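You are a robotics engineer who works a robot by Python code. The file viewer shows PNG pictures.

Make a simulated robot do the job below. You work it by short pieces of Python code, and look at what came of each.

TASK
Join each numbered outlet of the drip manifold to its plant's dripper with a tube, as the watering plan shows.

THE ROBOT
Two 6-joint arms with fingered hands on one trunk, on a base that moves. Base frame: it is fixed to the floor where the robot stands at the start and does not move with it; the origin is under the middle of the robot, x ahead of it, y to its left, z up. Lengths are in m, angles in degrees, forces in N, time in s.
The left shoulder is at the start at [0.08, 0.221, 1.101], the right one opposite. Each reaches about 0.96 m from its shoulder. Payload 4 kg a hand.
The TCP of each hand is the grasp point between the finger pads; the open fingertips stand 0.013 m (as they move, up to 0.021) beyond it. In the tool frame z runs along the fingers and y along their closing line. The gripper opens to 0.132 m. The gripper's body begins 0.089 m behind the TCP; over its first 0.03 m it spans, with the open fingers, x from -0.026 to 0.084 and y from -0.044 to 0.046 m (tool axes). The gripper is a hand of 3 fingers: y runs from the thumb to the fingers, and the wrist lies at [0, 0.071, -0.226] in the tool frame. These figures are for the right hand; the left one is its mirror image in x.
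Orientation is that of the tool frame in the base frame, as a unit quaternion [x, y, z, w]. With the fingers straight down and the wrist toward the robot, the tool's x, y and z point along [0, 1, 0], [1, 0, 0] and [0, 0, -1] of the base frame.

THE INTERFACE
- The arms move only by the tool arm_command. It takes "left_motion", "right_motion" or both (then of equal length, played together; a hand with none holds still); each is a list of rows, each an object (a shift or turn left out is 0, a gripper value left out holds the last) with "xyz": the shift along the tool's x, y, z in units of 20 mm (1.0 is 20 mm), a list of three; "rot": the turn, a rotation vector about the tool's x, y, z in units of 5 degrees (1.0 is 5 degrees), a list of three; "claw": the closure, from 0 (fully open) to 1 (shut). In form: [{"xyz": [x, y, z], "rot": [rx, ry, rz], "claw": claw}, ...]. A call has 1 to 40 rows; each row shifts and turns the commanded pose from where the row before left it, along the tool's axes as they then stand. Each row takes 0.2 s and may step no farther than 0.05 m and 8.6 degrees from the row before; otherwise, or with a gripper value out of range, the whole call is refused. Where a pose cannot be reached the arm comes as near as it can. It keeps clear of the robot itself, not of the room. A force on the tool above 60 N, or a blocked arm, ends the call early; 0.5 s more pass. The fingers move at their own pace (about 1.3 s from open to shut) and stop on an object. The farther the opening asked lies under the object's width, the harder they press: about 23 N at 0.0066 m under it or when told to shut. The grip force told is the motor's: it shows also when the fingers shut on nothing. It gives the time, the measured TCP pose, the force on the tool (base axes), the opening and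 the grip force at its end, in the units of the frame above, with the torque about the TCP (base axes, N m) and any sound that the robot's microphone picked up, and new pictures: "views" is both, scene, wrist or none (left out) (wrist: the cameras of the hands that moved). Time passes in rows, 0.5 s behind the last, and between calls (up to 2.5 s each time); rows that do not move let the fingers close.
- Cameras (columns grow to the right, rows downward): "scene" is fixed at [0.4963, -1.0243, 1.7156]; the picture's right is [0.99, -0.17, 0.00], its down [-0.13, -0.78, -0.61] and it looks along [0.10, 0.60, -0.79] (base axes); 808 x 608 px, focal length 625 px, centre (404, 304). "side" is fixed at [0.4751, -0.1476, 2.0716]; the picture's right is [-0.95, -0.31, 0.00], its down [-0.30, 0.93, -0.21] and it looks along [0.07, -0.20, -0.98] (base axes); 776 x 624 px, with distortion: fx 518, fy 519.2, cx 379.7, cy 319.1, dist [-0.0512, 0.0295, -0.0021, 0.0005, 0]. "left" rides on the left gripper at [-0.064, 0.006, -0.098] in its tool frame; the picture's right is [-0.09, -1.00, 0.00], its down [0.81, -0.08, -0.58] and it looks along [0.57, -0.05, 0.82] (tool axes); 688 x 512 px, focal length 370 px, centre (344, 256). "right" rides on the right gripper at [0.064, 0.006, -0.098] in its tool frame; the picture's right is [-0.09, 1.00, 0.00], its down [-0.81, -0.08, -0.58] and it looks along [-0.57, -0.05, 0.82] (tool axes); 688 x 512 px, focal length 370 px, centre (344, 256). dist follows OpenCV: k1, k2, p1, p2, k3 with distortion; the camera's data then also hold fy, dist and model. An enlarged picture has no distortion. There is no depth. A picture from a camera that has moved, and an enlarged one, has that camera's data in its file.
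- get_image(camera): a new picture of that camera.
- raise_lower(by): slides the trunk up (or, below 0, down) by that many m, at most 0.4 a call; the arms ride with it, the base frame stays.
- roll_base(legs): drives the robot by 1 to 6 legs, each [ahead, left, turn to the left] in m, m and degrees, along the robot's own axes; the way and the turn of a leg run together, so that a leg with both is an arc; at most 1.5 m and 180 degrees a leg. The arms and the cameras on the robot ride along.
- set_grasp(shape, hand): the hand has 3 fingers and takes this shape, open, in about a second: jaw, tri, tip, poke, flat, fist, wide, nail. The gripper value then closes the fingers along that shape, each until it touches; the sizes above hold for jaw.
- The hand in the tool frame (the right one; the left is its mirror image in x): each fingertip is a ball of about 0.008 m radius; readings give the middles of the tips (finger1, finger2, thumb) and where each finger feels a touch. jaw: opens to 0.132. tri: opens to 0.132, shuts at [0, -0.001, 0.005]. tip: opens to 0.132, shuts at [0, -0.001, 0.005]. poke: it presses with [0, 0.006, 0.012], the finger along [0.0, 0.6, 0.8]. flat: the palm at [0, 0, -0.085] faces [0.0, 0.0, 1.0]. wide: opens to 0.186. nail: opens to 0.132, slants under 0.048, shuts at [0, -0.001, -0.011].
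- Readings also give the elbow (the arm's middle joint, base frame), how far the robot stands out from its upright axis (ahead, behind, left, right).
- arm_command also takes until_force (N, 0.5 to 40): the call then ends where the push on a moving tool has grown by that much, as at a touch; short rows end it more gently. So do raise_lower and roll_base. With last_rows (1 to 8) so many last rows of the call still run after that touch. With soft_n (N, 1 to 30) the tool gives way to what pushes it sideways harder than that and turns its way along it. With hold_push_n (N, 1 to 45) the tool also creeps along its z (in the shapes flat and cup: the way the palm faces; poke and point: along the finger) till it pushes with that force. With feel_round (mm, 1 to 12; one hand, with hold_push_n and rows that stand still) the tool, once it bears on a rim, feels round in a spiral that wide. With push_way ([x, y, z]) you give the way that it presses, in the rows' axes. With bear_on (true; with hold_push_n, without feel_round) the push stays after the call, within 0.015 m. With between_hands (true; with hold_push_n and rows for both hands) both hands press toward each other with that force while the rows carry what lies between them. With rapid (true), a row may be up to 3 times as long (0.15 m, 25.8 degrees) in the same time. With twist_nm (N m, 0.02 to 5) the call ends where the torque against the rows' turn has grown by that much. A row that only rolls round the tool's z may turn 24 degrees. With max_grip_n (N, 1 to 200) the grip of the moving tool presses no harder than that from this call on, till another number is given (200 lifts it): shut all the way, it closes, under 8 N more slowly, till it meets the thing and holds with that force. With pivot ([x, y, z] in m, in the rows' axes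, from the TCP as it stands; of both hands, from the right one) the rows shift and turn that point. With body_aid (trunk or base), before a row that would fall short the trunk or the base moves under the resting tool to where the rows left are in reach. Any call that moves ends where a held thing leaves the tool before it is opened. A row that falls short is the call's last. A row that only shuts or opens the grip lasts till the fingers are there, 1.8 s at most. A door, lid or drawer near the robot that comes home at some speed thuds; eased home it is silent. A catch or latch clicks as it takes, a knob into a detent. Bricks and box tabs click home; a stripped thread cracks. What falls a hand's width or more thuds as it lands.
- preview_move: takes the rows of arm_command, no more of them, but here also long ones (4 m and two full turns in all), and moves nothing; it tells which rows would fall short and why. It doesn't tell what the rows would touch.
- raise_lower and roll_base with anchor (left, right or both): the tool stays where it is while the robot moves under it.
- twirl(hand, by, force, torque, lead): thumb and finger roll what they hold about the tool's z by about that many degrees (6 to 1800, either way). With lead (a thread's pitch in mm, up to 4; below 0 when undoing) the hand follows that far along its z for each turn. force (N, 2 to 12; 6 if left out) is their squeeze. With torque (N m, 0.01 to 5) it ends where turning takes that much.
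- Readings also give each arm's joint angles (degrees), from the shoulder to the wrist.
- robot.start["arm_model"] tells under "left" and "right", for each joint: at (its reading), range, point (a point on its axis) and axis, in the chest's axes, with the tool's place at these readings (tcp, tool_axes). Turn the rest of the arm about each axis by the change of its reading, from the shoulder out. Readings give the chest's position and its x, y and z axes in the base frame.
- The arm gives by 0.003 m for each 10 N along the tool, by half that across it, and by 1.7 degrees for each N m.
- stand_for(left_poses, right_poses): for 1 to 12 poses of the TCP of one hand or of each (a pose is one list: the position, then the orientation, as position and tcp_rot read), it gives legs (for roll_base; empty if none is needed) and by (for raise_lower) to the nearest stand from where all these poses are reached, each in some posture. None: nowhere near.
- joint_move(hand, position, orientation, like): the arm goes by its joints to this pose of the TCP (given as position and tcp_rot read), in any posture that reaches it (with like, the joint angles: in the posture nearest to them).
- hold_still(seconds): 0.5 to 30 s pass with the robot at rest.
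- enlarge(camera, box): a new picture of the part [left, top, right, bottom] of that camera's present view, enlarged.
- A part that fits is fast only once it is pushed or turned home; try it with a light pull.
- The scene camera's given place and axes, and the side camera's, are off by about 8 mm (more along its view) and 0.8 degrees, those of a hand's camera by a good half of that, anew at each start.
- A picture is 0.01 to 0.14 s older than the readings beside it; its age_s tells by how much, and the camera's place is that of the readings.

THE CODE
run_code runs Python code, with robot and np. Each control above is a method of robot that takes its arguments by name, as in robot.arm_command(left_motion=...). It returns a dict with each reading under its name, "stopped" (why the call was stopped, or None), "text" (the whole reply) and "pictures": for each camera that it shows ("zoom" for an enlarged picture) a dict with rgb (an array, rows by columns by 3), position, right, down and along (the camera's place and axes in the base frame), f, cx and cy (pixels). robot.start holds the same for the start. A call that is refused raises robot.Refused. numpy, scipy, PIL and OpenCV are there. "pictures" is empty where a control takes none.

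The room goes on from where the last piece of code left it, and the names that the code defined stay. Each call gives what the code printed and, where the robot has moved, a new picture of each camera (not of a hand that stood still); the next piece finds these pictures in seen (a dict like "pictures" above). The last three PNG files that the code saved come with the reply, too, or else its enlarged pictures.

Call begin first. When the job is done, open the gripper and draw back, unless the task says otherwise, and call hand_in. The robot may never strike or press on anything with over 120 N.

Request:
begin()

```text
The code runs in /workdir/runs/start0.
time: 0.0
left_position: [0.6875, 0.4425, 0.5256]
left_tcp_rot: [0.685, 0.686, 0.224, 0.104]
left_force: [-1.1, -0.2, 0.0]
left_wrist_torque: [-0.02, 0.01, 0.03]
left_finger_gap: 0.1319
left_finger_force: 0.0
left_shape: jaw
left_fingertips: [[-0.0117, 0.0749, 0.0048], [0.0122, 0.0742, 0.0058], [0.0001, -0.0754, 0.0037]]
left_joint angles: [17.8, 37.7, 0.0, 47.1, -12.3, -94.6, -14.3]
left_elbow: [0.3291, 0.3034, 0.8255]
right_position: [0.2365, -0.3404, 1.1688]
right_tcp_rot: [0.707, 0.707, -0.001, -0.001]
right_force: [0.3, -0.6, -0.5]
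right_wrist_torque: [0.0, -0.03, -0.02]
right_finger_gap: 0.1318
right_finger_force: 0.0
right_shape: jaw
right_fingertips: [[0.012, 0.0743, 0.0049], [-0.0125, 0.0734, 0.0053], [0.0005, -0.0746, 0.004]]
right_joint angles: [28.3, 80.3, 0.0, 127.1, 19.6, 114.9, -13.9]
right_elbow: [0.4114, -0.3986, 1.0738]
trunk travel left (down, up): [-0.353, 0.487]
robot x, y, heading: [0.0006, -0.0004, 0.1]
stands out: [0.769, 0.29, 0.464, 0.473]
chest position: [0.0038, -0.0006, 1.0999]
chest axes: [[1.0, 0.0, -0.0031], [0.0, 1.0, 0.0002], [0.0031, -0.0002, 1.0]]
at 0 s; pictures: scene, right, left, side
```

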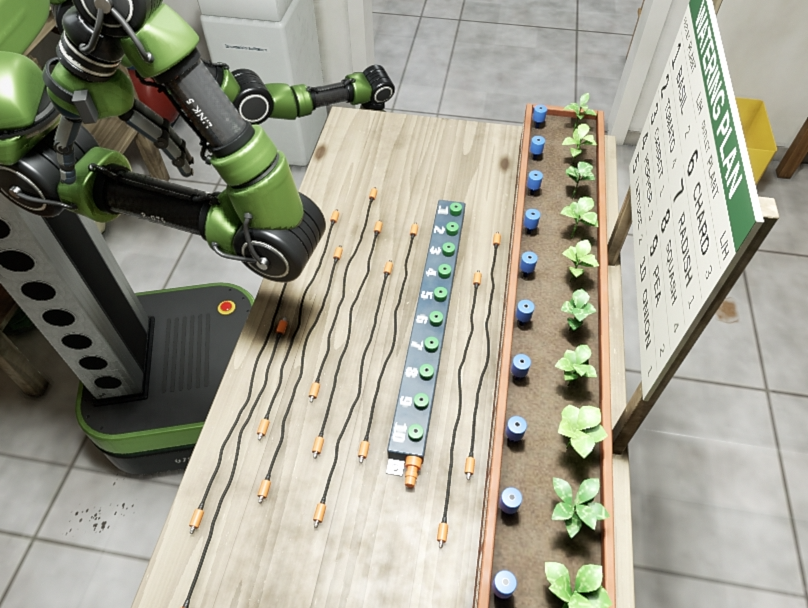

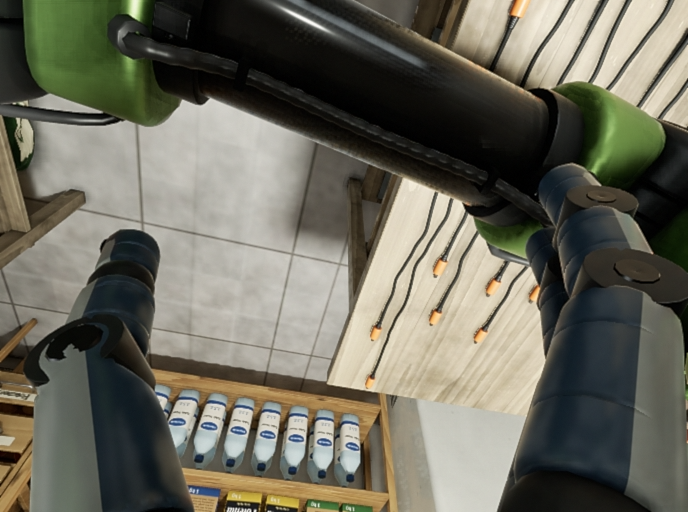

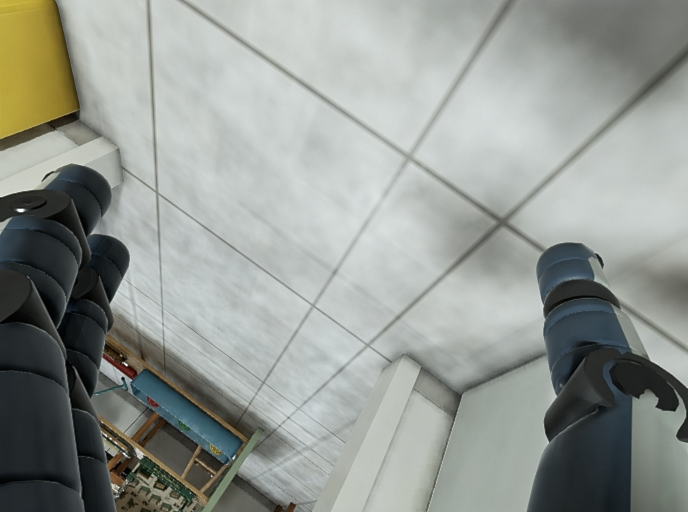

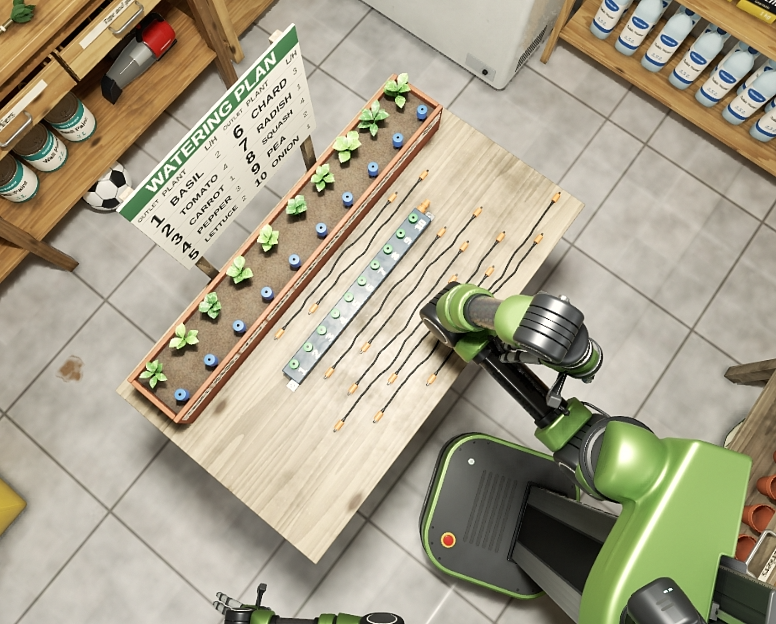

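```python
print(robot.start.keys())
print(robot.start['arm_model'])
for k,v in robot.start['pictures'].items():
    print(k, {a:(b if a!='rgb' else b.shape) for a,b in v.items()})
r=robot.enlarge(camera='side', box=[110,15,330,285])
r=robot.enlarge(camera='side', box=[120,240,360,440])
r=robot.enlarge(camera='side', box=[270,60,510,280])
```

```text
dict_keys(['stopped', 'text', 'time', 'left_position', 'left_tcp_rot', 'left_force', 'left_wrist_torque', 'left_finger_gap', 'left_finger_force', 'left_shape', 'left_fingertips', 'left_joint angles', 'left_elbow', 'right_position', 'right_tcp_rot', 'right_force', 'right_wrist_torque', 'right_finger_gap', 'right_finger_force', 'right_shape', 'right_fingertips', 'right_joint angles', 'right_elbow', 'trunk travel left (down, up)', 'robot x, y, heading', 'stands out', 'chest position', 'chest axes', 'pictures', 'arm_model'])
{'left': {'at': [17.77, 37.68, 0.0, 47.08, -12.34, -94.64, -14.35], 'range': [[-107.0, 107.0], [-66.0, 124.0], [0.0, 0.0], [2.0, 147.0], [-164.0, 164.0], [-115.0, 115.0], [-172.0, 172.0]], 'point': [[0.0763, 0.221, 0.1039], [0.0766, 0.221, 0.0003], [0.1424, 0.242, -0.0885], [0.3243, 0.3001, -0.2725], [0.4249, 0.3323, -0.32], [0.6456, 0.403, -0.3405], [0.6299, 0.4136, -0.4079]], 'axis': [[-0.0031, 0.0002, 1.0], [0.3052, -0.9523, 0.0011], [0.0, 0.0, 0.0], [0.3052, -0.9523, 0.0011], [-0.9486, -0.304, 0.0884], [0.2803, -0.9362, -0.2119], [0.2233, -0.1511, 0.963]], 'slides': [False, False, False, False, False, False, False], 'tcp': [0.6853, 0.4428, -0.5702], 'tool_axes': [[-0.0402, 0.9857, 0.1639], [0.8896, -0.0394, 0.455], [0.4549, 0.1641, -0.8753]]}, 'right': {'at': [28.27, 80.3, 0.0, 127.09, 19.6, 114.88, -13.86], 'range': [[-107.0, 107.0], [-66.0, 124.0], [0.0, 0.0], [2.0, 147.0], [-164.0, 164.0], [-115.0, 115.0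], [-172.0, 172.0]], 'point': [[0.0763, -0.2206, 0.104], [0.0766, -0.2206, 0.0004], [0.1743, -0.2732, -0.0182], [0.4079, -0.3987, -0.0243], [0.3928, -0.3908, 0.0903], [0.298, -0.3401, 0.2965], [0.2532, -0.3402, 0.2427]], 'axis': [[0.0031, -0.0002, -1.0], [-0.4736, -0.8808, -0.0013], [0.0, 0.0, 0.0], [-0.4736, -0.8808, -0.0013], [-0.4079, 0.218, 0.8866], [-0.1842, -0.9708, 0.1539], [-0.6397, -0.0005, -0.7687]], 'slides': [False, False, False, False, False, False, False], 'tcp': [0.2282, -0.3403, 0.0706], 'tool_axes': [[0.0001, 1.0, -0.0007], [1.0, -0.0001, 0.0041], [0.0041, -0.0007, -1.0]]}}
scene {'position': array([ 0.4963, -1.0243,  1.7156]), 'right': array([ 0.9857, -0.1682,  0.    ]), 'down': array([-0.1337, -0.7833, -0.6071]), 'along': array([ 0.1021,  0.5984, -0.7947]), 'f': 625.3, 'cx': 404.0, 'cy': 304.0, 'age_s': 0.117, 'rgb': (608, 808, 3)}
right {'position': array([ 0.243 , -0.2774,  1.2678]), 'right': array([ 0.9956, -0.0939, -0.0027]), 'down': array([-0.0753, -0.814 ,  0.5759]), 'along': array([-0.0562, -0.5732, -0.8175]), 'f': 369.9, 'cx': 344.0, 'cy': 256.0, 'age_s': 0.123, 'rgb': (512, 688, 3)}
left {'position': array([0.6523, 0.3636, 0.6039]), 'right': array([-0.885 , -0.0517, -0.4627]), 'down': array([-0.3584,  0.71  ,  0.6062]), 'along': array([ 0.2972,  0.7023, -0.6468]), 'f': 369.9, 'cx': 344.0, 'cy': 256.0, 'age_s': 0.096, 'rgb': (512, 688, 3)}
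side {'position': array([ 0.4751, -0.1476,  2.0716]), 'right': array([-0.9503, -0.3114,  0.    ]), 'down': array([-0.3046,  0.9293, -0.2088]), 'along': array([ 0.065 , -0.1984, -0.978 ]), 'f': 518.0, 'cx': 379.7, 'cy': 319.1, 'fy': 519.2, 'dist': array([-0.0512,  0.0295, -0.0021,  0.0005,  0.    ]), 'model': 'radial', 'age_s': 0.098, 'rgb': (624, 776, 3)}
at 0 s; pictures: 002_zoom.png, 003_zoom.png, 004_zoom.png
```

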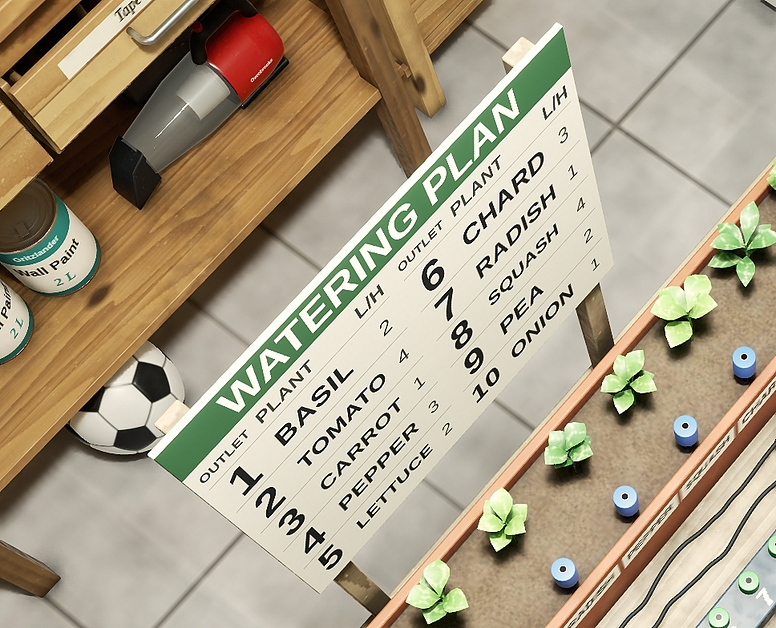

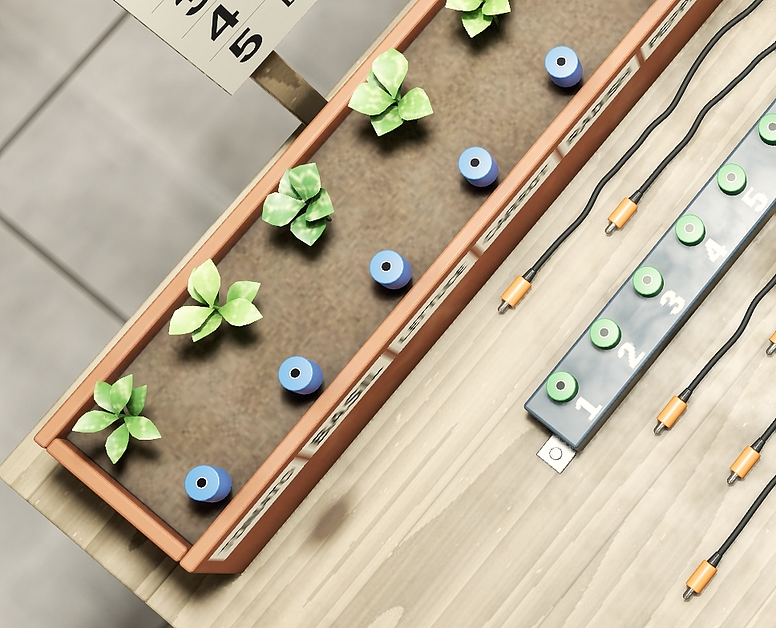

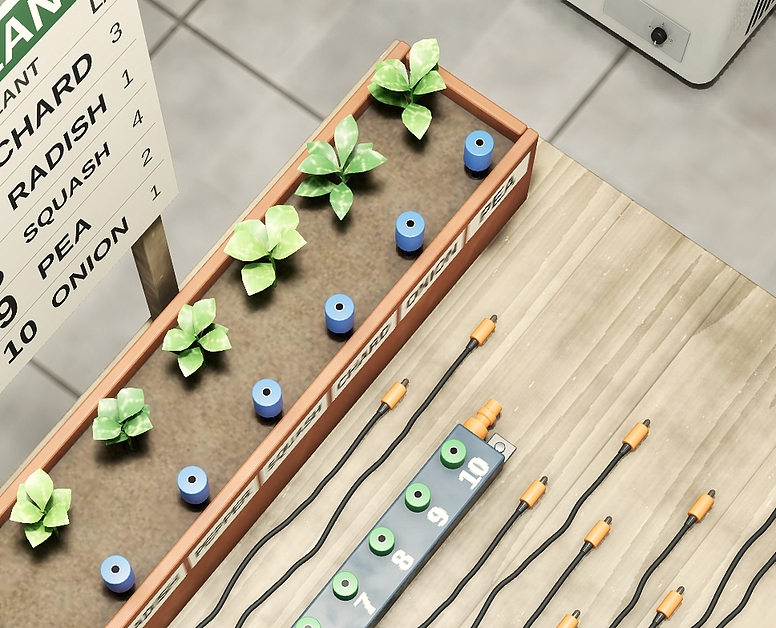

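```python
import time
r=robot.enlarge(camera='scene', box=[350,380,540,560])
r=robot.enlarge(camera='scene', box=[170,380,370,608])
r=robot.enlarge(camera='scene', box=[310,170,550,350])
print(r['text'])
print({a:(b if a!='rgb' else b.shape) for a,b in r['pictures']['zoom'].items()})
```

```text
3.37 times; it has an f, cx and cy of its own
{'position': array([ 0.4963, -1.0243,  1.7156]), 'right': array([ 0.9857, -0.1682,  0.    ]), 'down': array([-0.1337, -0.7833, -0.6071]), 'along': array([ 0.1021,  0.5984, -0.7947]), 'f': 2105.3, 'cx': 316.5, 'cy': 452.1, 'age_s': 0.117, 'rgb': (608, 808, 3)}
at 0 s; pictures: 005_zoom.png, 006_zoom.png, 007_zoom.png
```

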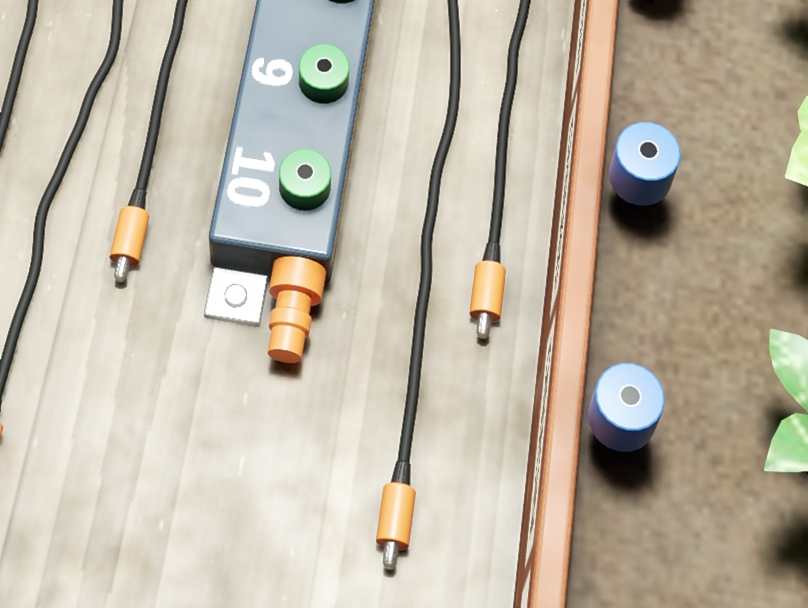

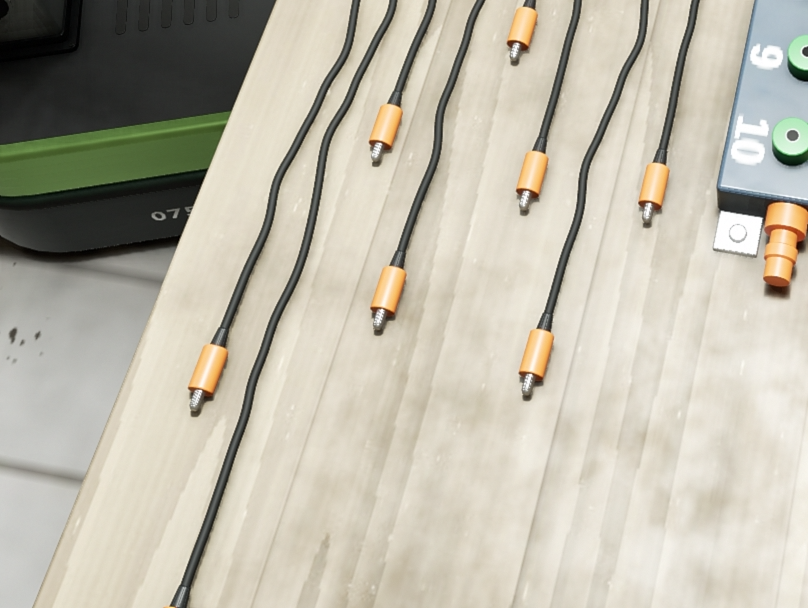

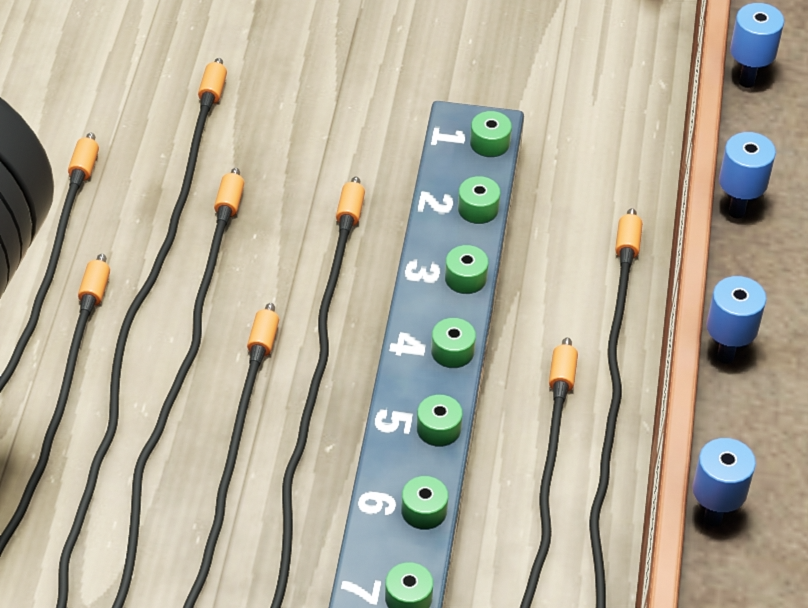

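```python
import cv2, os, pickle
from PIL import Image, ImageDraw
from scipy.spatial.transform import Rotation as Rot
from scipy.optimize import least_squares
np.set_printoptions(precision=4, suppress=True, linewidth=160)
def camR(c): return np.array([c['right'],c['down'],c['along']],float)
def ray(c,uv):
    u,v=uv
    if 'dist' in c and c.get('dist') is not None:
        K=np.array([[c['f'],0,c['cx']],[0,c['fy'],c['cy']],[0,0,1]])
        x,y=cv2.undistortPoints(np.array([[[u,v]]],float),K,np.array(c['dist'],float))[0,0]
    else:
        x=(u-c['cx'])/c['f']; y=(v-c['cy'])/c['f']
    d=camR(c).T@np.array([x,y,1.]); return np.array(c['position'],float), d/np.linalg.norm(d)
def proj(c,P):
    q=camR(c)@(np.array(P,float)-c['position'])
    x,y=q[0]/q[2],q[1]/q[2]
    if 'dist' in c and c.get('dist') is not None:
        k1,k2,p1,p2,k3=c['dist']; r2=x*x+y*y; s=1+k1*r2+k2*r2*r2+k3*r2**3
        x,y=x*s+2*p1*x*y+p2*(r2+2*x*x), y*s+p1*(r2+2*y*y)+2*p2*x*y
        return np.array([c['cx']+c['f']*x,c['cy']+c['fy']*y])
    return np.array([c['cx']+c['f']*x,c['cy']+c['f']*y])
def tri(obs):
    A=np.zeros((3,3));b=np.zeros(3)
    rs=[ray(c,uv) for c,uv in obs]
    for o,d in rs:
        M=np.eye(3)-np.outer(d,d);A+=M;b+=M@o
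    P=np.linalg.solve(A,b)
    return P,[float(np.linalg.norm(np.cross(P-o,d))) for o,d in rs]
def onz(c,uv,z):
    o,d=ray(c,uv); return o+d*(z-o[2])/d[2]
S0=robot.start['pictures']['scene']; D0=robot.start['pictures']['side']
out_s=[(455.7,206.8),(452.5,226.5),(448.7,247),(444.8,269),(440.6,292),(436.2,316.6),(431.5,342.5),(426.5,370),(421.3,399.4),(415.7,430.5)]
out_d=[(293.5,364),(307,347.6),(320,331.5),(333,315),(346,299),(361,283),(375,266),(388,249.5),(401,233.3),(412.6,217.5)]
dr_s=[(541,108),(538.5,139),(536,175),(533,214),(529.7,257.5),(526,306),(521.5,361),(517,424),(512,494),(505,578)]
dr_d=[(182.4,395),(211.4,360),(239.4,326),(267,292.5),(293.6,260),(321,228.5),(347,197.5),(375,165),(397,138.4),(418,110)]
for a,b in list(zip(out_s,out_d))+list(zip(dr_s,dr_d)):
    print(tri([(S0,a),(D0,b)]))
for a,b in [((331,108),(316,563)),((399,204),(338,428)),((497,239),(279,334)),((443,533),(423,176))]:
    print(tri([(S0,a),(D0,b)]))
```

```text
(array([ 0.7153, -0.2248,  0.9214]), [0.012385104907609273, 0.012385104907609537])
(array([ 0.6996, -0.2695,  0.9185]), [0.012475053015623854, 0.012475053015624057])
(array([ 0.6839, -0.3137,  0.9158]), [0.011929344449704915, 0.01192934444970491])
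(array([ 0.6681, -0.3594,  0.9135]), [0.011292487994543776, 0.011292487994543951])
(array([ 0.652 , -0.4048,  0.9112]), [0.010925149207847302, 0.01092514920784744])
(array([ 0.6331, -0.4522,  0.9106]), [0.012780137956748781, 0.012780137956748936])
(array([ 0.6153, -0.5009,  0.9127]), [0.013236293833314722, 0.013236293833314598])
(array([ 0.5985, -0.5485,  0.9136]), [0.01294691764006036, 0.012946917640060555])
(array([ 0.5816, -0.5962,  0.9144]), [0.012975401600557268, 0.01297540160055716])
(array([ 0.5662, -0.6428,  0.9141]), [0.011727810586991407, 0.011727810586991502])
(array([ 0.8975, -0.0881,  1.0107]), [0.0164097437526915, 0.016409743752691573])
(array([ 0.8666, -0.1743,  1.0109]), [0.015912264262484165, 0.0159122642624846])
(array([ 0.8375, -0.2601,  1.0066]), [0.015040045122385165, 0.015040045122385392])
(array([ 0.8073, -0.3467,  1.0047]), [0.01416166571569461, 0.014161665715694568])
(array([ 0.7776, -0.4331,  1.0023]), [0.01303468785080024, 0.013034687850800001])
(array([ 0.7458, -0.5203,  1.0012]), [0.01339708238495146, 0.013397082384951303])
(array([ 0.7147, -0.6078,  1.0001]), [0.012659422632171617, 0.01265942263217149])
(array([ 0.6801, -0.6994,  1.0067]), [0.01380834623271098, 0.013808346232711037])
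(array([ 0.6529, -0.7819,  0.9998]), [0.012463921707247317, 0.012463921707247493])
(array([ 0.6254, -0.8692,  0.9953]), [0.008450779994706952, 0.008450779994707072])
(array([0.5268, 0.1646, 0.8832]), [0.009344666340762323, 0.009344666340762335])
(array([ 0.6038, -0.1238,  0.8495]), [0.035847986429371086, 0.035847986429371044])
(array([ 0.7799, -0.2831,  0.8858]), [0.013572361616969916, 0.013572361616969973])
(array([ 0.5783, -0.775 ,  0.874 ]), [0.012749025413753463, 0.012749025413753346])
at 0 s; pictures: none, as the robot has not moved
```

```python
AM=robot.start['arm_model']
IDX=[0,1,3,4,5,6]
def rodr(a,t):
    a=np.asarray(a,float);a=a/np.linalg.norm(a);K=np.array([[0,-a[2],a[1]],[a[2],0,-a[0]],[-a[1],a[0],0]])
    return np.eye(3)+np.sin(t)*K+(1-np.cos(t))*K@K
def orth(M):
    U,_,V=np.linalg.svd(M);return U@V
def fk_chest(h,q7):
    m=AM[h];R=np.eye(3);t=np.zeros(3);pts=[];axs=[]
    for i in IDX:
        p=np.array(m['point'][i]);a=np.array(m['axis'][i])
        pts.append(R@p+t);axs.append(R@a)
        Ri=rodr(a,np.radians(q7[i]-m['at'][i]))
        t=R@(p-Ri@p)+t;R=R@Ri
    return R@np.array(m['tcp'])+t, R@orth(np.array(m['tool_axes']).T), np.array(pts), np.array(axs)
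def chest_of(r): return np.array(r['chest position']), orth(np.array(r['chest axes']).T)
def fk(h,q7,ch):
    p,R,pts,axs=fk_chest(h,q7);c,C=ch
    return C@p+c,C@R,pts@C.T+c,axs@C.T
for h in ['left','right']:
    p,R,pts,axs=fk(h,robot.start[h+'_joint angles'],chest_of(robot.start))
    print(p,robot.start[h+'_position'],Rot.from_matrix(R).as_quat(),robot.start[h+'_tcp_rot'])
    p,R,pts,axs=fk_chest(h,[0]*7);print(p,R,pts,axs,sep='\n')
    print('wrist in tool',R.T@(pts[4]-p),R.T@(pts[5]-p),R.T@axs[5])
```

```text
[0.6877 0.4427 0.5281] [0.6875, 0.4425, 0.5256] [0.6843 0.6853 0.2256 0.1055] [0.685, 0.686, 0.224, 0.104]
[ 0.1704  0.2209 -0.9348]
[[ 0.0001  0.764   0.6453]
 [ 1.      0.     -0.0002]
 [-0.0001  0.6453 -0.764 ]]
[[ 0.0763  0.221   0.1039]
 [ 0.0766  0.221   0.0003]
 [ 0.1157  0.221  -0.3745]
 [ 0.0781  0.221  -0.4841]
 [ 0.0789  0.2209 -0.7167]
 [ 0.0791  0.221  -0.7867]]
[[-0.0031  0.0002  1.    ]
 [ 0.     -1.      0.0002]
 [ 0.     -1.      0.0002]
 [-0.0032  0.0001  1.    ]
 [-0.0001 -1.      0.0001]
 [-0.0033  0.0001  1.    ]]
wrist in tool [-0.      0.0708 -0.2256] [ 0.      0.0257 -0.1721] [-0.0001  0.6428 -0.7661]
[ 0.2322 -0.3409  1.1697] [0.2365, -0.3404, 1.1688] [0.7071 0.7071 0.0005 0.0006] [0.707, 0.707, -0.001, -0.001]
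[ 0.1703 -0.2209 -0.9347]
[[ 0.      0.7641  0.6451]
 [ 1.      0.0001 -0.0002]
 [-0.0002  0.6451 -0.7641]]
[[ 0.0763 -0.2206  0.104 ]
 [ 0.0766 -0.2206  0.0004]
 [ 0.1157 -0.2207 -0.3745]
 [ 0.0782 -0.2207 -0.4841]
 [ 0.0788 -0.2208 -0.7167]
 [ 0.079  -0.2209 -0.7867]]
[[ 0.0031 -0.0002 -1.    ]
 [ 0.0001 -1.0001  0.0002]
 [ 0.0001 -1.0001  0.0002]
 [ 0.003  -0.0002 -1.    ]
 [-0.     -1.      0.0003]
 [ 0.003  -0.0003 -1.0001]]
wrist in tool [ 0.0001  0.0707 -0.2256] [-0.      0.0257 -0.172 ] [-0.     -0.6428  0.7661]
at 0 s; pictures: none, as the robot has not moved
```

```python
r=robot.raise_lower(by=0.35)
print(r['text'])
```

```text
time: 4.9
left_position: [0.6879, 0.4426, 0.8753]
left_tcp_rot: [0.685, 0.686, 0.224, 0.103]
left_force: [-0.7, -0.6, -0.7]
left_wrist_torque: [0.01, -0.01, -0.01]
left_finger_gap: 0.1319
left_finger_force: 0.1
left_shape: jaw
left_fingertips: [[-0.0117, 0.0749, 0.0048], [0.0122, 0.0742, 0.0058], [0.0001, -0.0754, 0.0037]]
left_joint angles: [17.8, 37.3, 0.0, 48.0, -12.4, -95.2, -14.5]
left_elbow: [0.3237, 0.3005, 1.1722]
right_position: [0.2361, -0.3413, 1.5184]
right_tcp_rot: [0.707, 0.707, -0.001, -0.002]
right_force: [-0.2, 0.7, 0.9]
right_wrist_torque: [0.03, -0.04, 0.02]
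right_finger_gap: 0.1318
right_finger_force: 0.0
right_shape: jaw
right_fingertips: [[0.012, 0.0743, 0.0049], [-0.0125, 0.0734, 0.0053], [0.0005, -0.0746, 0.004]]
right_joint angles: [28.3, 80.5, 0.0, 127.0, 19.6, 114.8, -13.9]
right_elbow: [0.4102, -0.3986, 1.4242]
trunk travel left (down, up): [-0.703, 0.137]
robot x, y, heading: [0.0006, -0.0004, 0.1]
stands out: [0.769, 0.29, 0.464, 0.473]
chest position: [0.0055, -0.0006, 1.4491]
chest axes: [[1.0, 0.0, -0.0032], [0.0, 1.0, 0.0002], [0.0032, -0.0002, 1.0]]
at 5 s; pictures: scene, right, left, side
```

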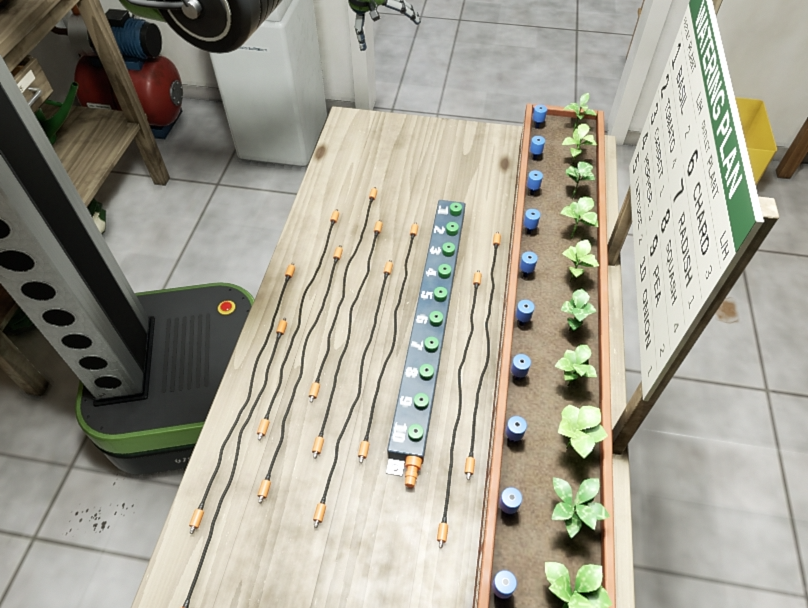

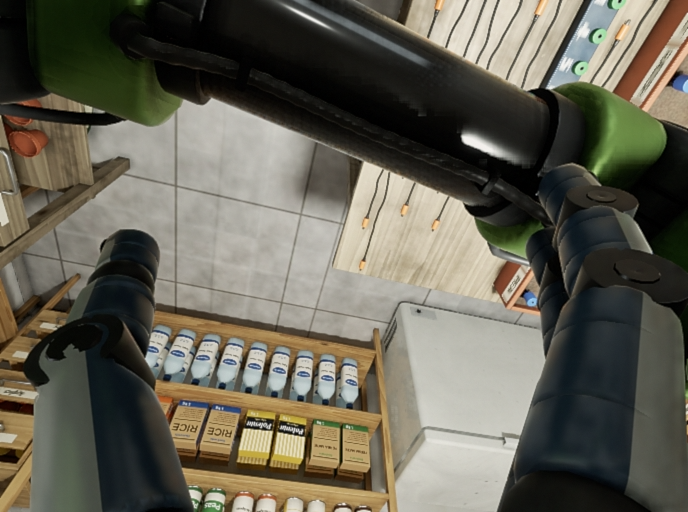

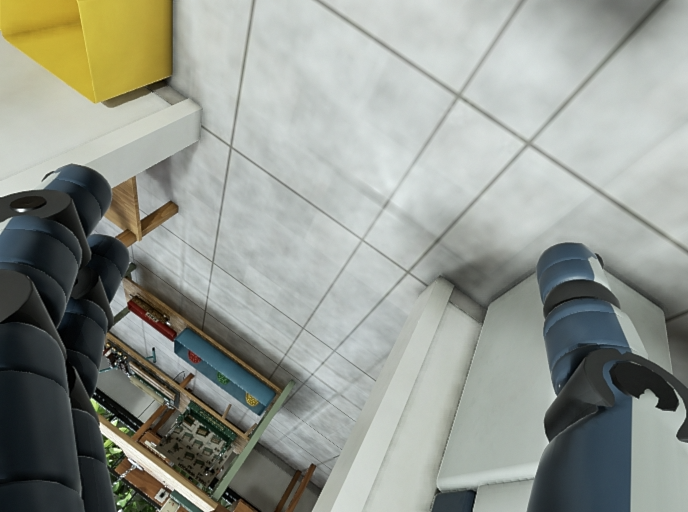

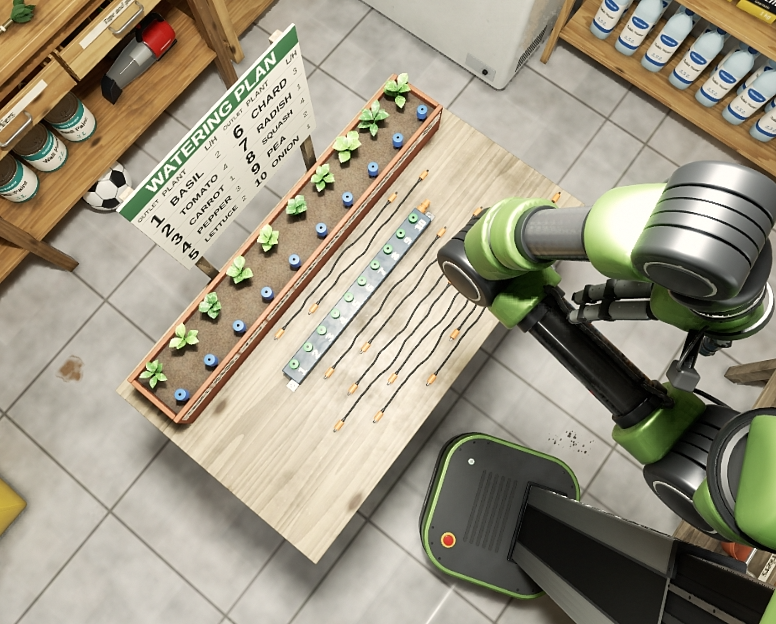

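```python
YAW=np.radians(-19.6)
RT=rodr([0,0,1],YAW); OT=RT@np.array([0.749,-0.194,0])
def T2B(p): return RT@np.array(p,float)+OT
def B2T(p): return RT.T@(np.array(p,float)-OT)
Z0={h:fk_chest(h,[0]*7) for h in AM}
WT=np.array([0,0.0708,-0.2256])
LO=np.array([-107,-66,2,-164,-115,-172.]);HI=np.array([107,124,147,164,115,172.])
def wrap(a): return (a+180)%360-180
def Rz(t): c,s=np.cos(t),np.sin(t);return np.array([[c,-s,0],[s,c,0],[0,0,1]])
def Rmy(t): c,s=np.cos(t),np.sin(t);return np.array([[c,0,-s],[0,1,0],[s,0,c]])
def ik(h,p,R,ch):
    c,C=ch;p=C.T@(np.array(p)-c);R=C.T@R
    sg=1 if h=='left' else -1
    p0,R0,P,A=Z0[h]
    w=p+R@WT; sh=P[1]
    d=w-sh; th=np.arctan2(d[1],d[0]); rr=np.hypot(d[0],d[1]); dz=d[2]
    u=(P[2]-P[1])[[0,2]];v=(P[4]-P[2])[[0,2]];L1=np.linalg.norm(u);L2=np.linalg.norm(v)
    a1=np.arctan2(u[0],-u[1]);a2=np.arctan2(v[0],-v[1])
    D=np.hypot(rr,dz)
    cb=(D*D-L1*L1-L2*L2)/(2*L1*L2)
    if abs(cb)>1: return []
    b=np.arccos(cb);q4=b-(a2-a1)
    q2=np.arctan2(rr,-dz)-np.arctan2(L2*np.sin(b),L1+L2*np.cos(b))-a1
    M=(Rz(th)@Rmy(q2+q4)).T@R@R0.T   # = Rz(a) Rmy(b) Rz(c)
    sols=[]
    for s in (1,-1):
        q6=s*np.arccos(np.clip(M[2,2],-1,1))
        a=np.arctan2(-M[1,2]*s,-M[0,2]*s); cc=np.arctan2(-M[2,1]*s,M[2,0]*s)
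        q=np.degrees([sg*th,q2,q4,sg*a,q6,sg*cc]);sols.append(q)
    return sols
def margin(q): return float(np.min(np.minimum(q-LO,HI-q)))
def q7(q): return [float(q[0]),float(q[1]),0.0,float(q[2]),float(q[3]),float(q[4]),float(q[5])]
def q6(q): return np.array(q)[IDX]
def pose(r,h): return np.array(r[h+'_position']),Rot.from_quat(r[h+'_tcp_rot']).as_matrix()
for h in AM: print(ik(h,*pose(r,h),chest_of(r)),r[h+'_joint angles'])
def graspR(h,a,yv,phi,camtip):
    # a: plug tip direction; returns tool R with z = cos(phi)*yv + sin(phi)*a ; yv = unit vector perpendicular to a (approach)
    a=np.array(a,float);yv=np.array(yv,float);ph=np.radians(phi)
    z=np.cos(ph)*yv+np.sin(ph)*a
    t=np.cos(ph)*a-np.sin(ph)*yv     # tool direction toward the tip side
    cam=t if camtip else -t
    x=cam if h=='right' else -cam
    return np.array([x,np.cross(z,x),z]).T
def chestT(X,Y,Z,yaw=0): return (np.array([X,Y,Z]),Rz(np.radians(yaw)))
ch=chestT(-0.68,0,1.45)
for h,sy in (('right',-1),):
  for camtip in (0,1):
    for end in (1,-1):
      print(h,'camtip',camtip,'end',end)
      for X in (-0.27,-0.05,0.06):
        R=graspR(h,[0,end,0],[0,0,-1],40,camtip)
        s=ik(h,[X,0.1 if end>0 else -0.33,0.89],R,ch)
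        print('  ',X,[(np.round(q).astype(int).tolist(),round(margin(q))) for q in s])
    for yaw in range(-180,180,30):
        R=graspR(h,[0,0,-1],[np.cos(np.radians(yaw)),np.sin(np.radians(yaw)),0],40,camtip)
        print('   ins',yaw,[max([round(margin(q)) for q in ik(h,P,R,ch)]+[-99]) for P in ([0,0.22,0.94],[0,0,0.94],[0,-0.22,0.94],[.126,0.41,1.03],[.126,0,1.03],[.126,-0.41,1.03])])
```

```text
[array([ 17.7304,  37.7564,  46.6857, 167.5646,  94.5902, 165.8719]), array([ 17.7304,  37.7564,  46.6857, -12.4354, -94.5902, -14.1281])] [17.8, 37.3, 0.0, 48.0, -12.4, -95.2, -14.5]
[array([ 28.1604,  79.9443, 126.7955,  19.6133, 115.1698, -13.6496]), array([  28.1604,   79.9443,  126.7955, -160.3867, -115.1698,  166.3504])] [28.3, 80.5, 0.0, 127.0, 19.6, 114.8, -13.9]
right camtip 0 end 1
   -0.27 [([-34, -10, 104, -176, 40, 47], -12), ([-34, -10, 104, 4, -40, -133], 39)]
   -0.05 [([-20, 21, 66, -156, 37, 23], 8), ([-20, 21, 66, 24, -37, -157], 15)]
   0.06 []
right camtip 0 end -1
   -0.27 [([-5, 4, 90, 141, 136, -178], -21), ([-5, 4, 90, -39, -136, 2], -21)]
   -0.05 []
   0.06 []
   ins -180 [-99, -99, -99, -99, -99, -99]
   ins -150 [-99, -99, -99, -99, -99, -99]
   ins -120 [-99, -99, -99, -99, -99, -99]
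   ins -90 [-99, -99, 43, -99, -99, 26]
   ins -60 [-99, 40, 19, -99, -99, 46]
   ins -30 [-99, 31, 56, -99, 43, 63]
   ins 0 [51, 63, 50, -99, 65, 38]
   ins 30 [50, 41, 20, -99, 40, -99]
   ins 60 [-99, 16, 3, -99, -99, -99]
   ins 90 [-99, -99, -99, -99, -99, -99]
   ins 120 [-99, -99, -99, -99, -99, -99]
   ins 150 [-99, -99, -99, -99, -99, -99]
right camtip 1 end 1
   -0.27 [([-23, 9, 83, -129, 115, -159], 0), ([-23, 9, 83, 51, -115, 21], 0)]
   -0.05 []
   0.06 []
right camtip 1 end -1
   -0.27 [([-8, -18, 111, 137, 57, 5], 27), ([-8, -18, 111, -43, -57, -175], -3)]
   -0.05 [([-4, 16, 74, 137, 52, 4], 27), ([-4, 16, 74, -43, -52, -176], -4)]
   0.06 [([-3, 41, 33, 127, 41, 20], 31), ([-3, 41, 33, -53, -41, -160], 12)]
   ins -180 [-99, -99, -99, -99, -99, -99]
   ins -150 [-99, -99, -99, -99, -99, -99]
   ins -120 [-99, -99, -99, -99, -99, -99]
   ins -90 [-99, -99, -99, -99, -99, -99]
   ins -60 [-99, -99, 3, -99, -99, -99]
   ins -30 [-99, 12, 20, -99, -99, 37]
   ins 0 [-99, 32, 50, -99, 37, 62]
   ins 30 [42, 61, 56, -99, 62, 48]
   ins 60 [54, 55, 19, -99, 51, 29]
   ins 90 [19, 31, 43, -99, 24, -99]
   ins 120 [-99, -99, -99, -99, -99, -99]
   ins 150 [-99, -99, -99, -99, -99, -99]
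at 5 s; pictures: none, as the robot has not moved
```

```python
last=r
ch=chest_of(last)
qr=[15,10,115,125,65,0]
for h in ('left','right'):
    p,R,pts,_=fk(h,q7(qr),ch);print(h,p,R,pts,sep='\n')
def jmove(h,q):
    global last
    p,R,_,_=fk(h,q7(q),chest_of(last))
    last=robot.joint_move(hand=h,position=p.tolist(),orientation=Rot.from_matrix(R).as_quat().tolist(),like=q7(q))
    print(h,last['stopped'],last[h+'_position'],last[h+'_joint angles'],last['time'])
jmove('left',qr)
jmove('right',qr)
print(last['text'])
```

```text
left
[0.5055 0.5344 1.1463]
[[ 0.6023 -0.7916 -0.1029]
 [-0.4322 -0.4318  0.7917]
 [-0.6711 -0.4324 -0.6022]]
[[0.0821 0.2204 1.5528]
 [0.0821 0.2204 1.4492]
 [0.1811 0.247  1.0865]
 [0.2887 0.2758 1.1182]
 [0.4728 0.3252 1.2516]
 [0.5029 0.3871 1.2387]]
right
[ 0.5056 -0.535   1.1462]
[[-0.6022 -0.7918 -0.1026]
 [-0.4325  0.4316 -0.7916]
 [ 0.6711 -0.4323 -0.6023]]
[[ 0.0821 -0.2212  1.5528]
 [ 0.0821 -0.2212  1.4492]
 [ 0.1811 -0.2477  1.0865]
 [ 0.2887 -0.2766  1.1182]
 [ 0.4727 -0.3259  1.2516]
 [ 0.5029 -0.3877  1.2387]]
Traceback (most recent call last):
  File "code7", line 12, in <module>
    jmove('left',qr)
    ~~~~~^^^^^^^^^^^
  File "code7", line 10, in jmove
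    last=robot.joint_move(hand=h,position=p.tolist(),orientation=Rot.from_matrix(R).as_quat().tolist(),like=q7(q))
Refused: it found no way there; nothing moved
at 5 s; pictures: scene, side
```

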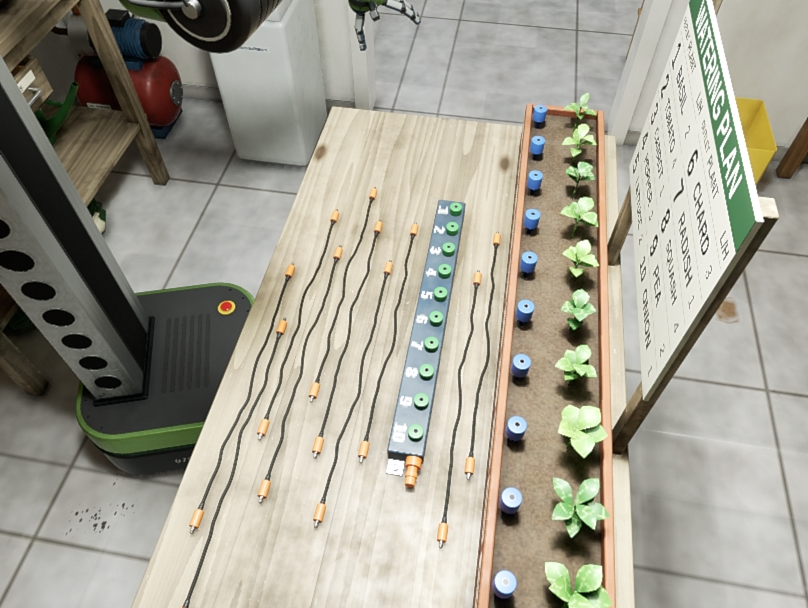

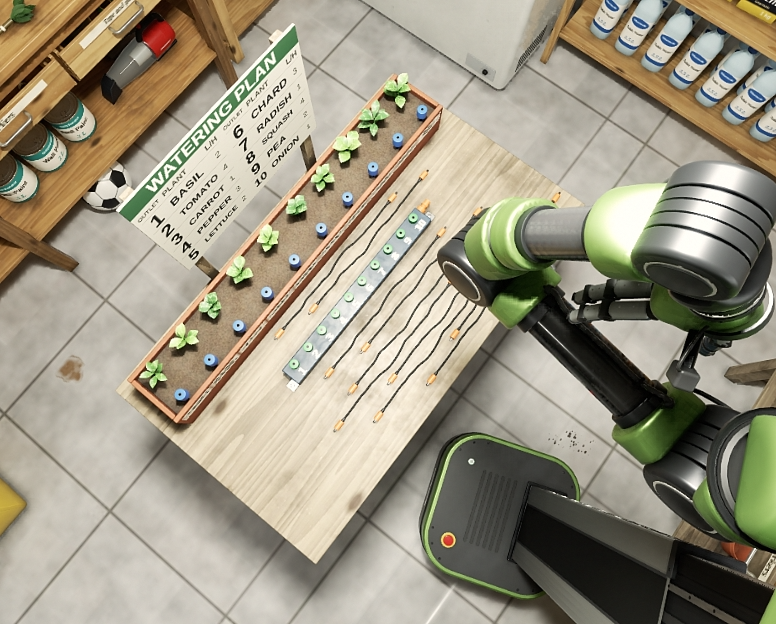

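```python
def jpath(h,qs):
    q0=q6(last[h+'_joint angles'])
    for q in qs:
        q=np.array(q,float)
        P=np.array([fk(h,q7(q0+(q-q0)*s),chest_of(last))[0] for s in np.linspace(0,1,6)])
        print(h,q,np.round(P,2).tolist());q0=q
WL=[[15,15,100,-12,-75,-14],[15,10,115,20,-20,-10],[15,10,115,80,25,0],qr]
WR=[[22,50,120,30,80,-10],[15,25,115,60,45,-5],qr]
jpath('left',WL);jpath('right',WR)
for q in WL: jmove('left',q)
for q in WR: jmove('right',q)
```

```text
left [ 15.  15. 100. -12. -75. -14.] [[0.69, 0.44, 0.88], [0.71, 0.44, 0.91], [0.73, 0.44, 0.94], [0.74, 0.43, 0.99], [0.73, 0.42, 1.04], [0.72, 0.41, 1.1]]
left [ 15.  10. 115.  20. -20. -10.] [[0.72, 0.41, 1.1], [0.74, 0.39, 1.15], [0.74, 0.37, 1.22], [0.72, 0.36, 1.28], [0.7, 0.36, 1.34], [0.65, 0.36, 1.4]]
left [ 15.  10. 115.  80.  25.   0.] [[0.65, 0.36, 1.4], [0.63, 0.38, 1.42], [0.6, 0.41, 1.43], [0.57, 0.45, 1.43], [0.55, 0.49, 1.41], [0.54, 0.52, 1.37]]
left [ 15.  10. 115. 125.  65.   0.] [[0.54, 0.52, 1.37], [0.53, 0.54, 1.33], [0.52, 0.55, 1.29], [0.51, 0.56, 1.24], [0.51, 0.55, 1.19], [0.51, 0.53, 1.15]]
right [ 22.  50. 120.  30.  80. -10.] [[0.23, -0.34, 1.52], [0.22, -0.34, 1.52], [0.21, -0.35, 1.52], [0.2, -0.36, 1.53], [0.21, -0.37, 1.54], [0.23, -0.39, 1.55]]
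right [ 15.  25. 115.  60.  45.  -5.] [[0.23, -0.39, 1.55], [0.25, -0.42, 1.56], [0.28, -0.45, 1.56], [0.33, -0.47, 1.56], [0.38, -0.49, 1.54], [0.43, -0.51, 1.51]]
right [ 15.  10. 115. 125.  65.   0.] [[0.43, -0.51, 1.51], [0.45, -0.54, 1.44], [0.47, -0.56, 1.37], [0.48, -0.57, 1.3], [0.5, -0.56, 1.22], [0.51, -0.53, 1.15]]
left None [0.7232, 0.4106, 1.0957] [15.0, 15.0, 0.0, 100.4, -12.0, -75.5, -14.0] 7.7
left None [0.6542, 0.3621, 1.3993] [15.3, 10.0, 0.0, 115.6, 20.6, -20.4, -10.5] 9.7
left None [0.5367, 0.5216, 1.3691] [15.2, 10.0, 0.0, 115.5, 80.7, 24.8, -0.7] 11.7
left None [0.505, 0.5348, 1.1466] [15.1, 9.9, 0.0, 115.6, 125.3, 65.1, -0.3] 13.3
Traceback (most recent call last):
  File "code8", line 12, in <module>
    for q in WR: jmove('right',q)
                 ~~~~~^^^^^^^^^^^
  File "code7", line 10, in jmove
    last=robot.joint_move(hand=h,position=p.tolist(),orientation=Rot.from_matrix(R).as_quat().tolist(),like=q7(q))
Refused: it found no way there; nothing moved
at 13 s; pictures: scene, left, side
```

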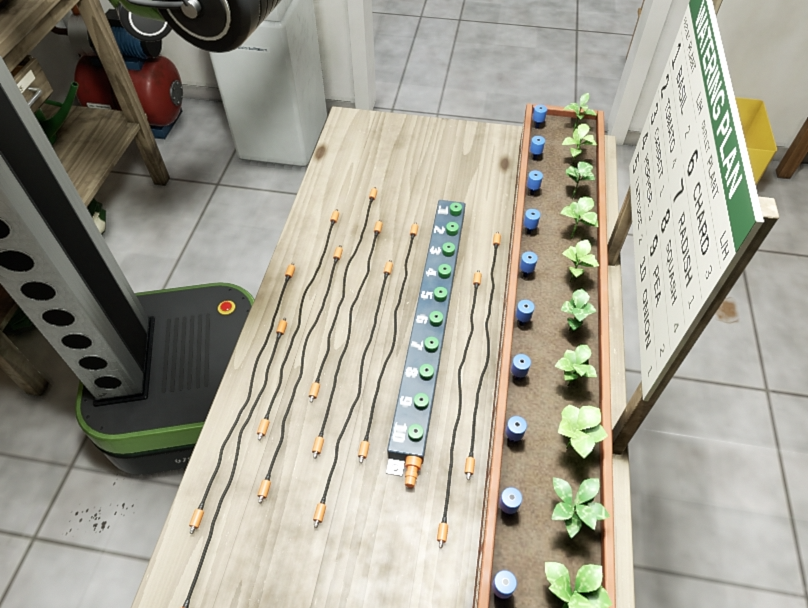

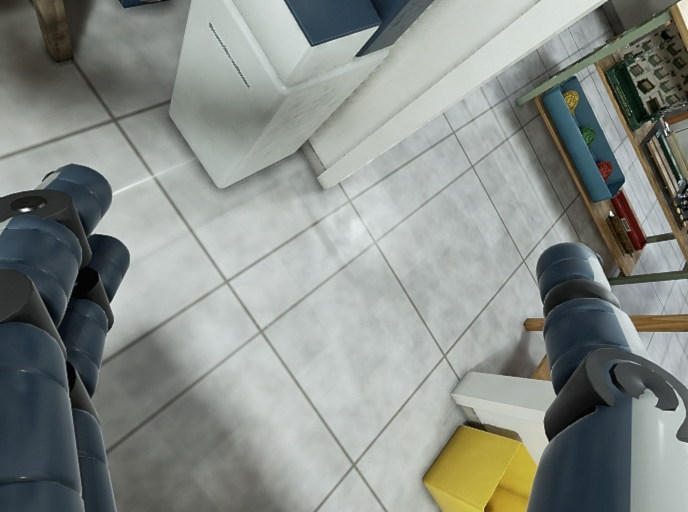

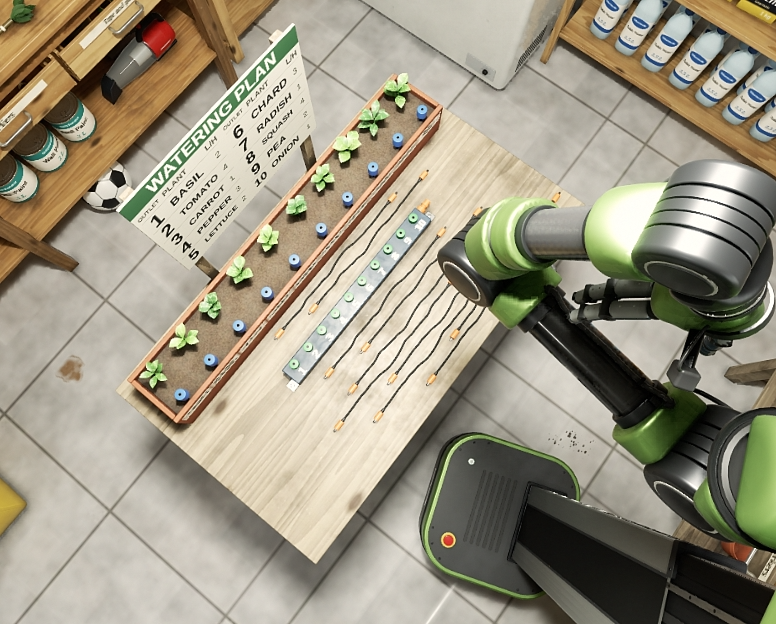

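```python
WR=[[25,60,100,30,100,-10],[18,30,105,70,75,-5],qr]
jpath('right',WR)
for q in WR: jmove('right',q)
```

```text
right [ 25.  60. 100.  30. 100. -10.] [[0.23, -0.34, 1.52], [0.24, -0.35, 1.53], [0.24, -0.36, 1.54], [0.26, -0.38, 1.54], [0.28, -0.4, 1.55], [0.3, -0.42, 1.55]]
right [ 18.  30. 105.  70.  75.  -5.] [[0.3, -0.42, 1.55], [0.31, -0.45, 1.53], [0.32, -0.48, 1.51], [0.35, -0.51, 1.48], [0.37, -0.53, 1.44], [0.4, -0.55, 1.4]]
right [ 15.  10. 115. 125.  65.   0.] [[0.4, -0.55, 1.4], [0.42, -0.57, 1.35], [0.44, -0.58, 1.3], [0.47, -0.57, 1.25], [0.49, -0.56, 1.2], [0.5, -0.53, 1.15]]
Traceback (most recent call last):
  File "code9", line 4, in <module>
    for q in WR: jmove('right',q)
                 ~~~~~^^^^^^^^^^^
  File "code7", line 10, in jmove
    last=robot.joint_move(hand=h,position=p.tolist(),orientation=Rot.from_matrix(R).as_quat().tolist(),like=q7(q))
Refused: it found no way there; nothing moved
at 13 s; pictures: scene, side
```

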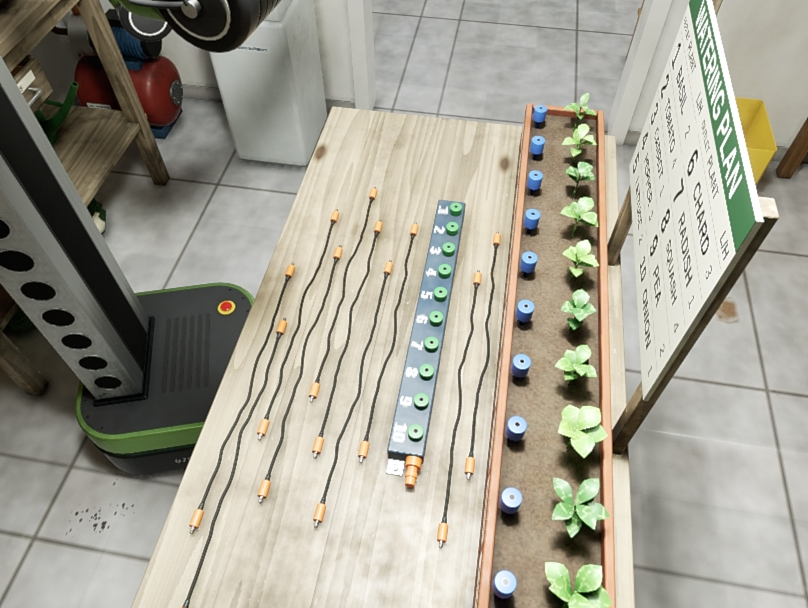

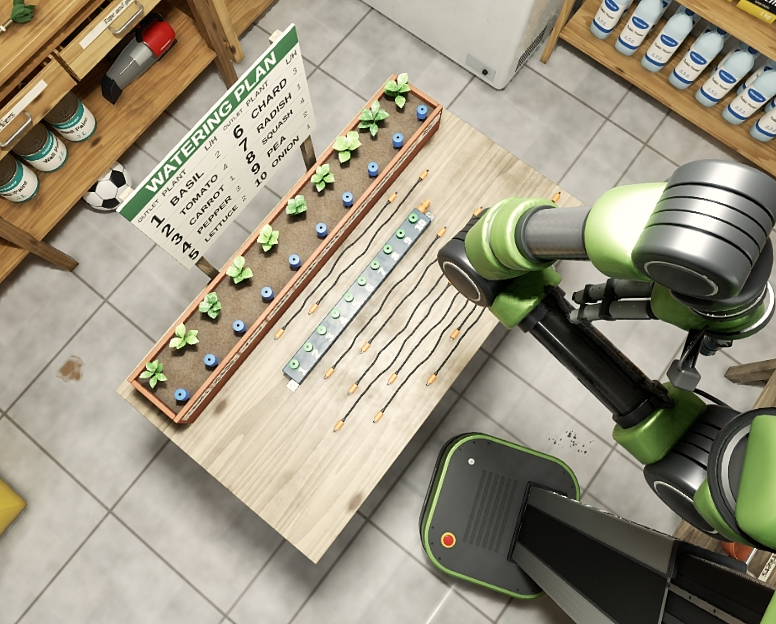

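```python
def rows_from(p0,R0,poses,claw=None):
    rows=[]
    for p,R in poses:
        d=R0.T@(np.array(p)-p0)/0.02
        rv=np.degrees(Rot.from_matrix(R0.T@R).as_rotvec())/5
        row={'xyz':[float(x) for x in d],'rot':[float(x) for x in rv]}
        if claw is not None: row['claw']=float(claw)
        rows.append(row);p0,R0=np.array(p),R
    return rows
def interp(p0,R0,p1,R1,step=0.025,ang=6,n=None):
    rv=Rot.from_matrix(R0.T@R1).as_rotvec()
    if n is None: n=max(1,int(np.ceil(max(np.linalg.norm(p1-p0)/step,np.degrees(np.linalg.norm(rv))/ang))))
    return [(p0+(p1-p0)*s,R0@Rot.from_rotvec(rv*s).as_matrix()) for s in np.arange(1,n+1)/n]
def jposes(h,qs,dq=5):
    q0=q6(last[h+'_joint angles']);out=[]
    for q in qs:
        q=np.array(q,float);n=int(np.ceil(np.abs(q-q0).max()/dq))
        for s in np.arange(1,n+1)/n: out.append(fk(h,q7(q0+(q-q0)*s),chest_of(last))[:2])
        q0=q
    return out
ps=jposes('right',[[25,70,100,30,100,-10]],3)
rows=rows_from(*pose(last,'right'),ps)
print(robot.preview_move(right_motion=rows)['text'])
```

```text
every row is in reach
right fingertips at the last pose, as now bent (base frame): [[0.325, -0.379, 1.542], [0.327, -0.402, 1.536], [0.23, -0.427, 1.647]]
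at 13 s; pictures: scene, side
```

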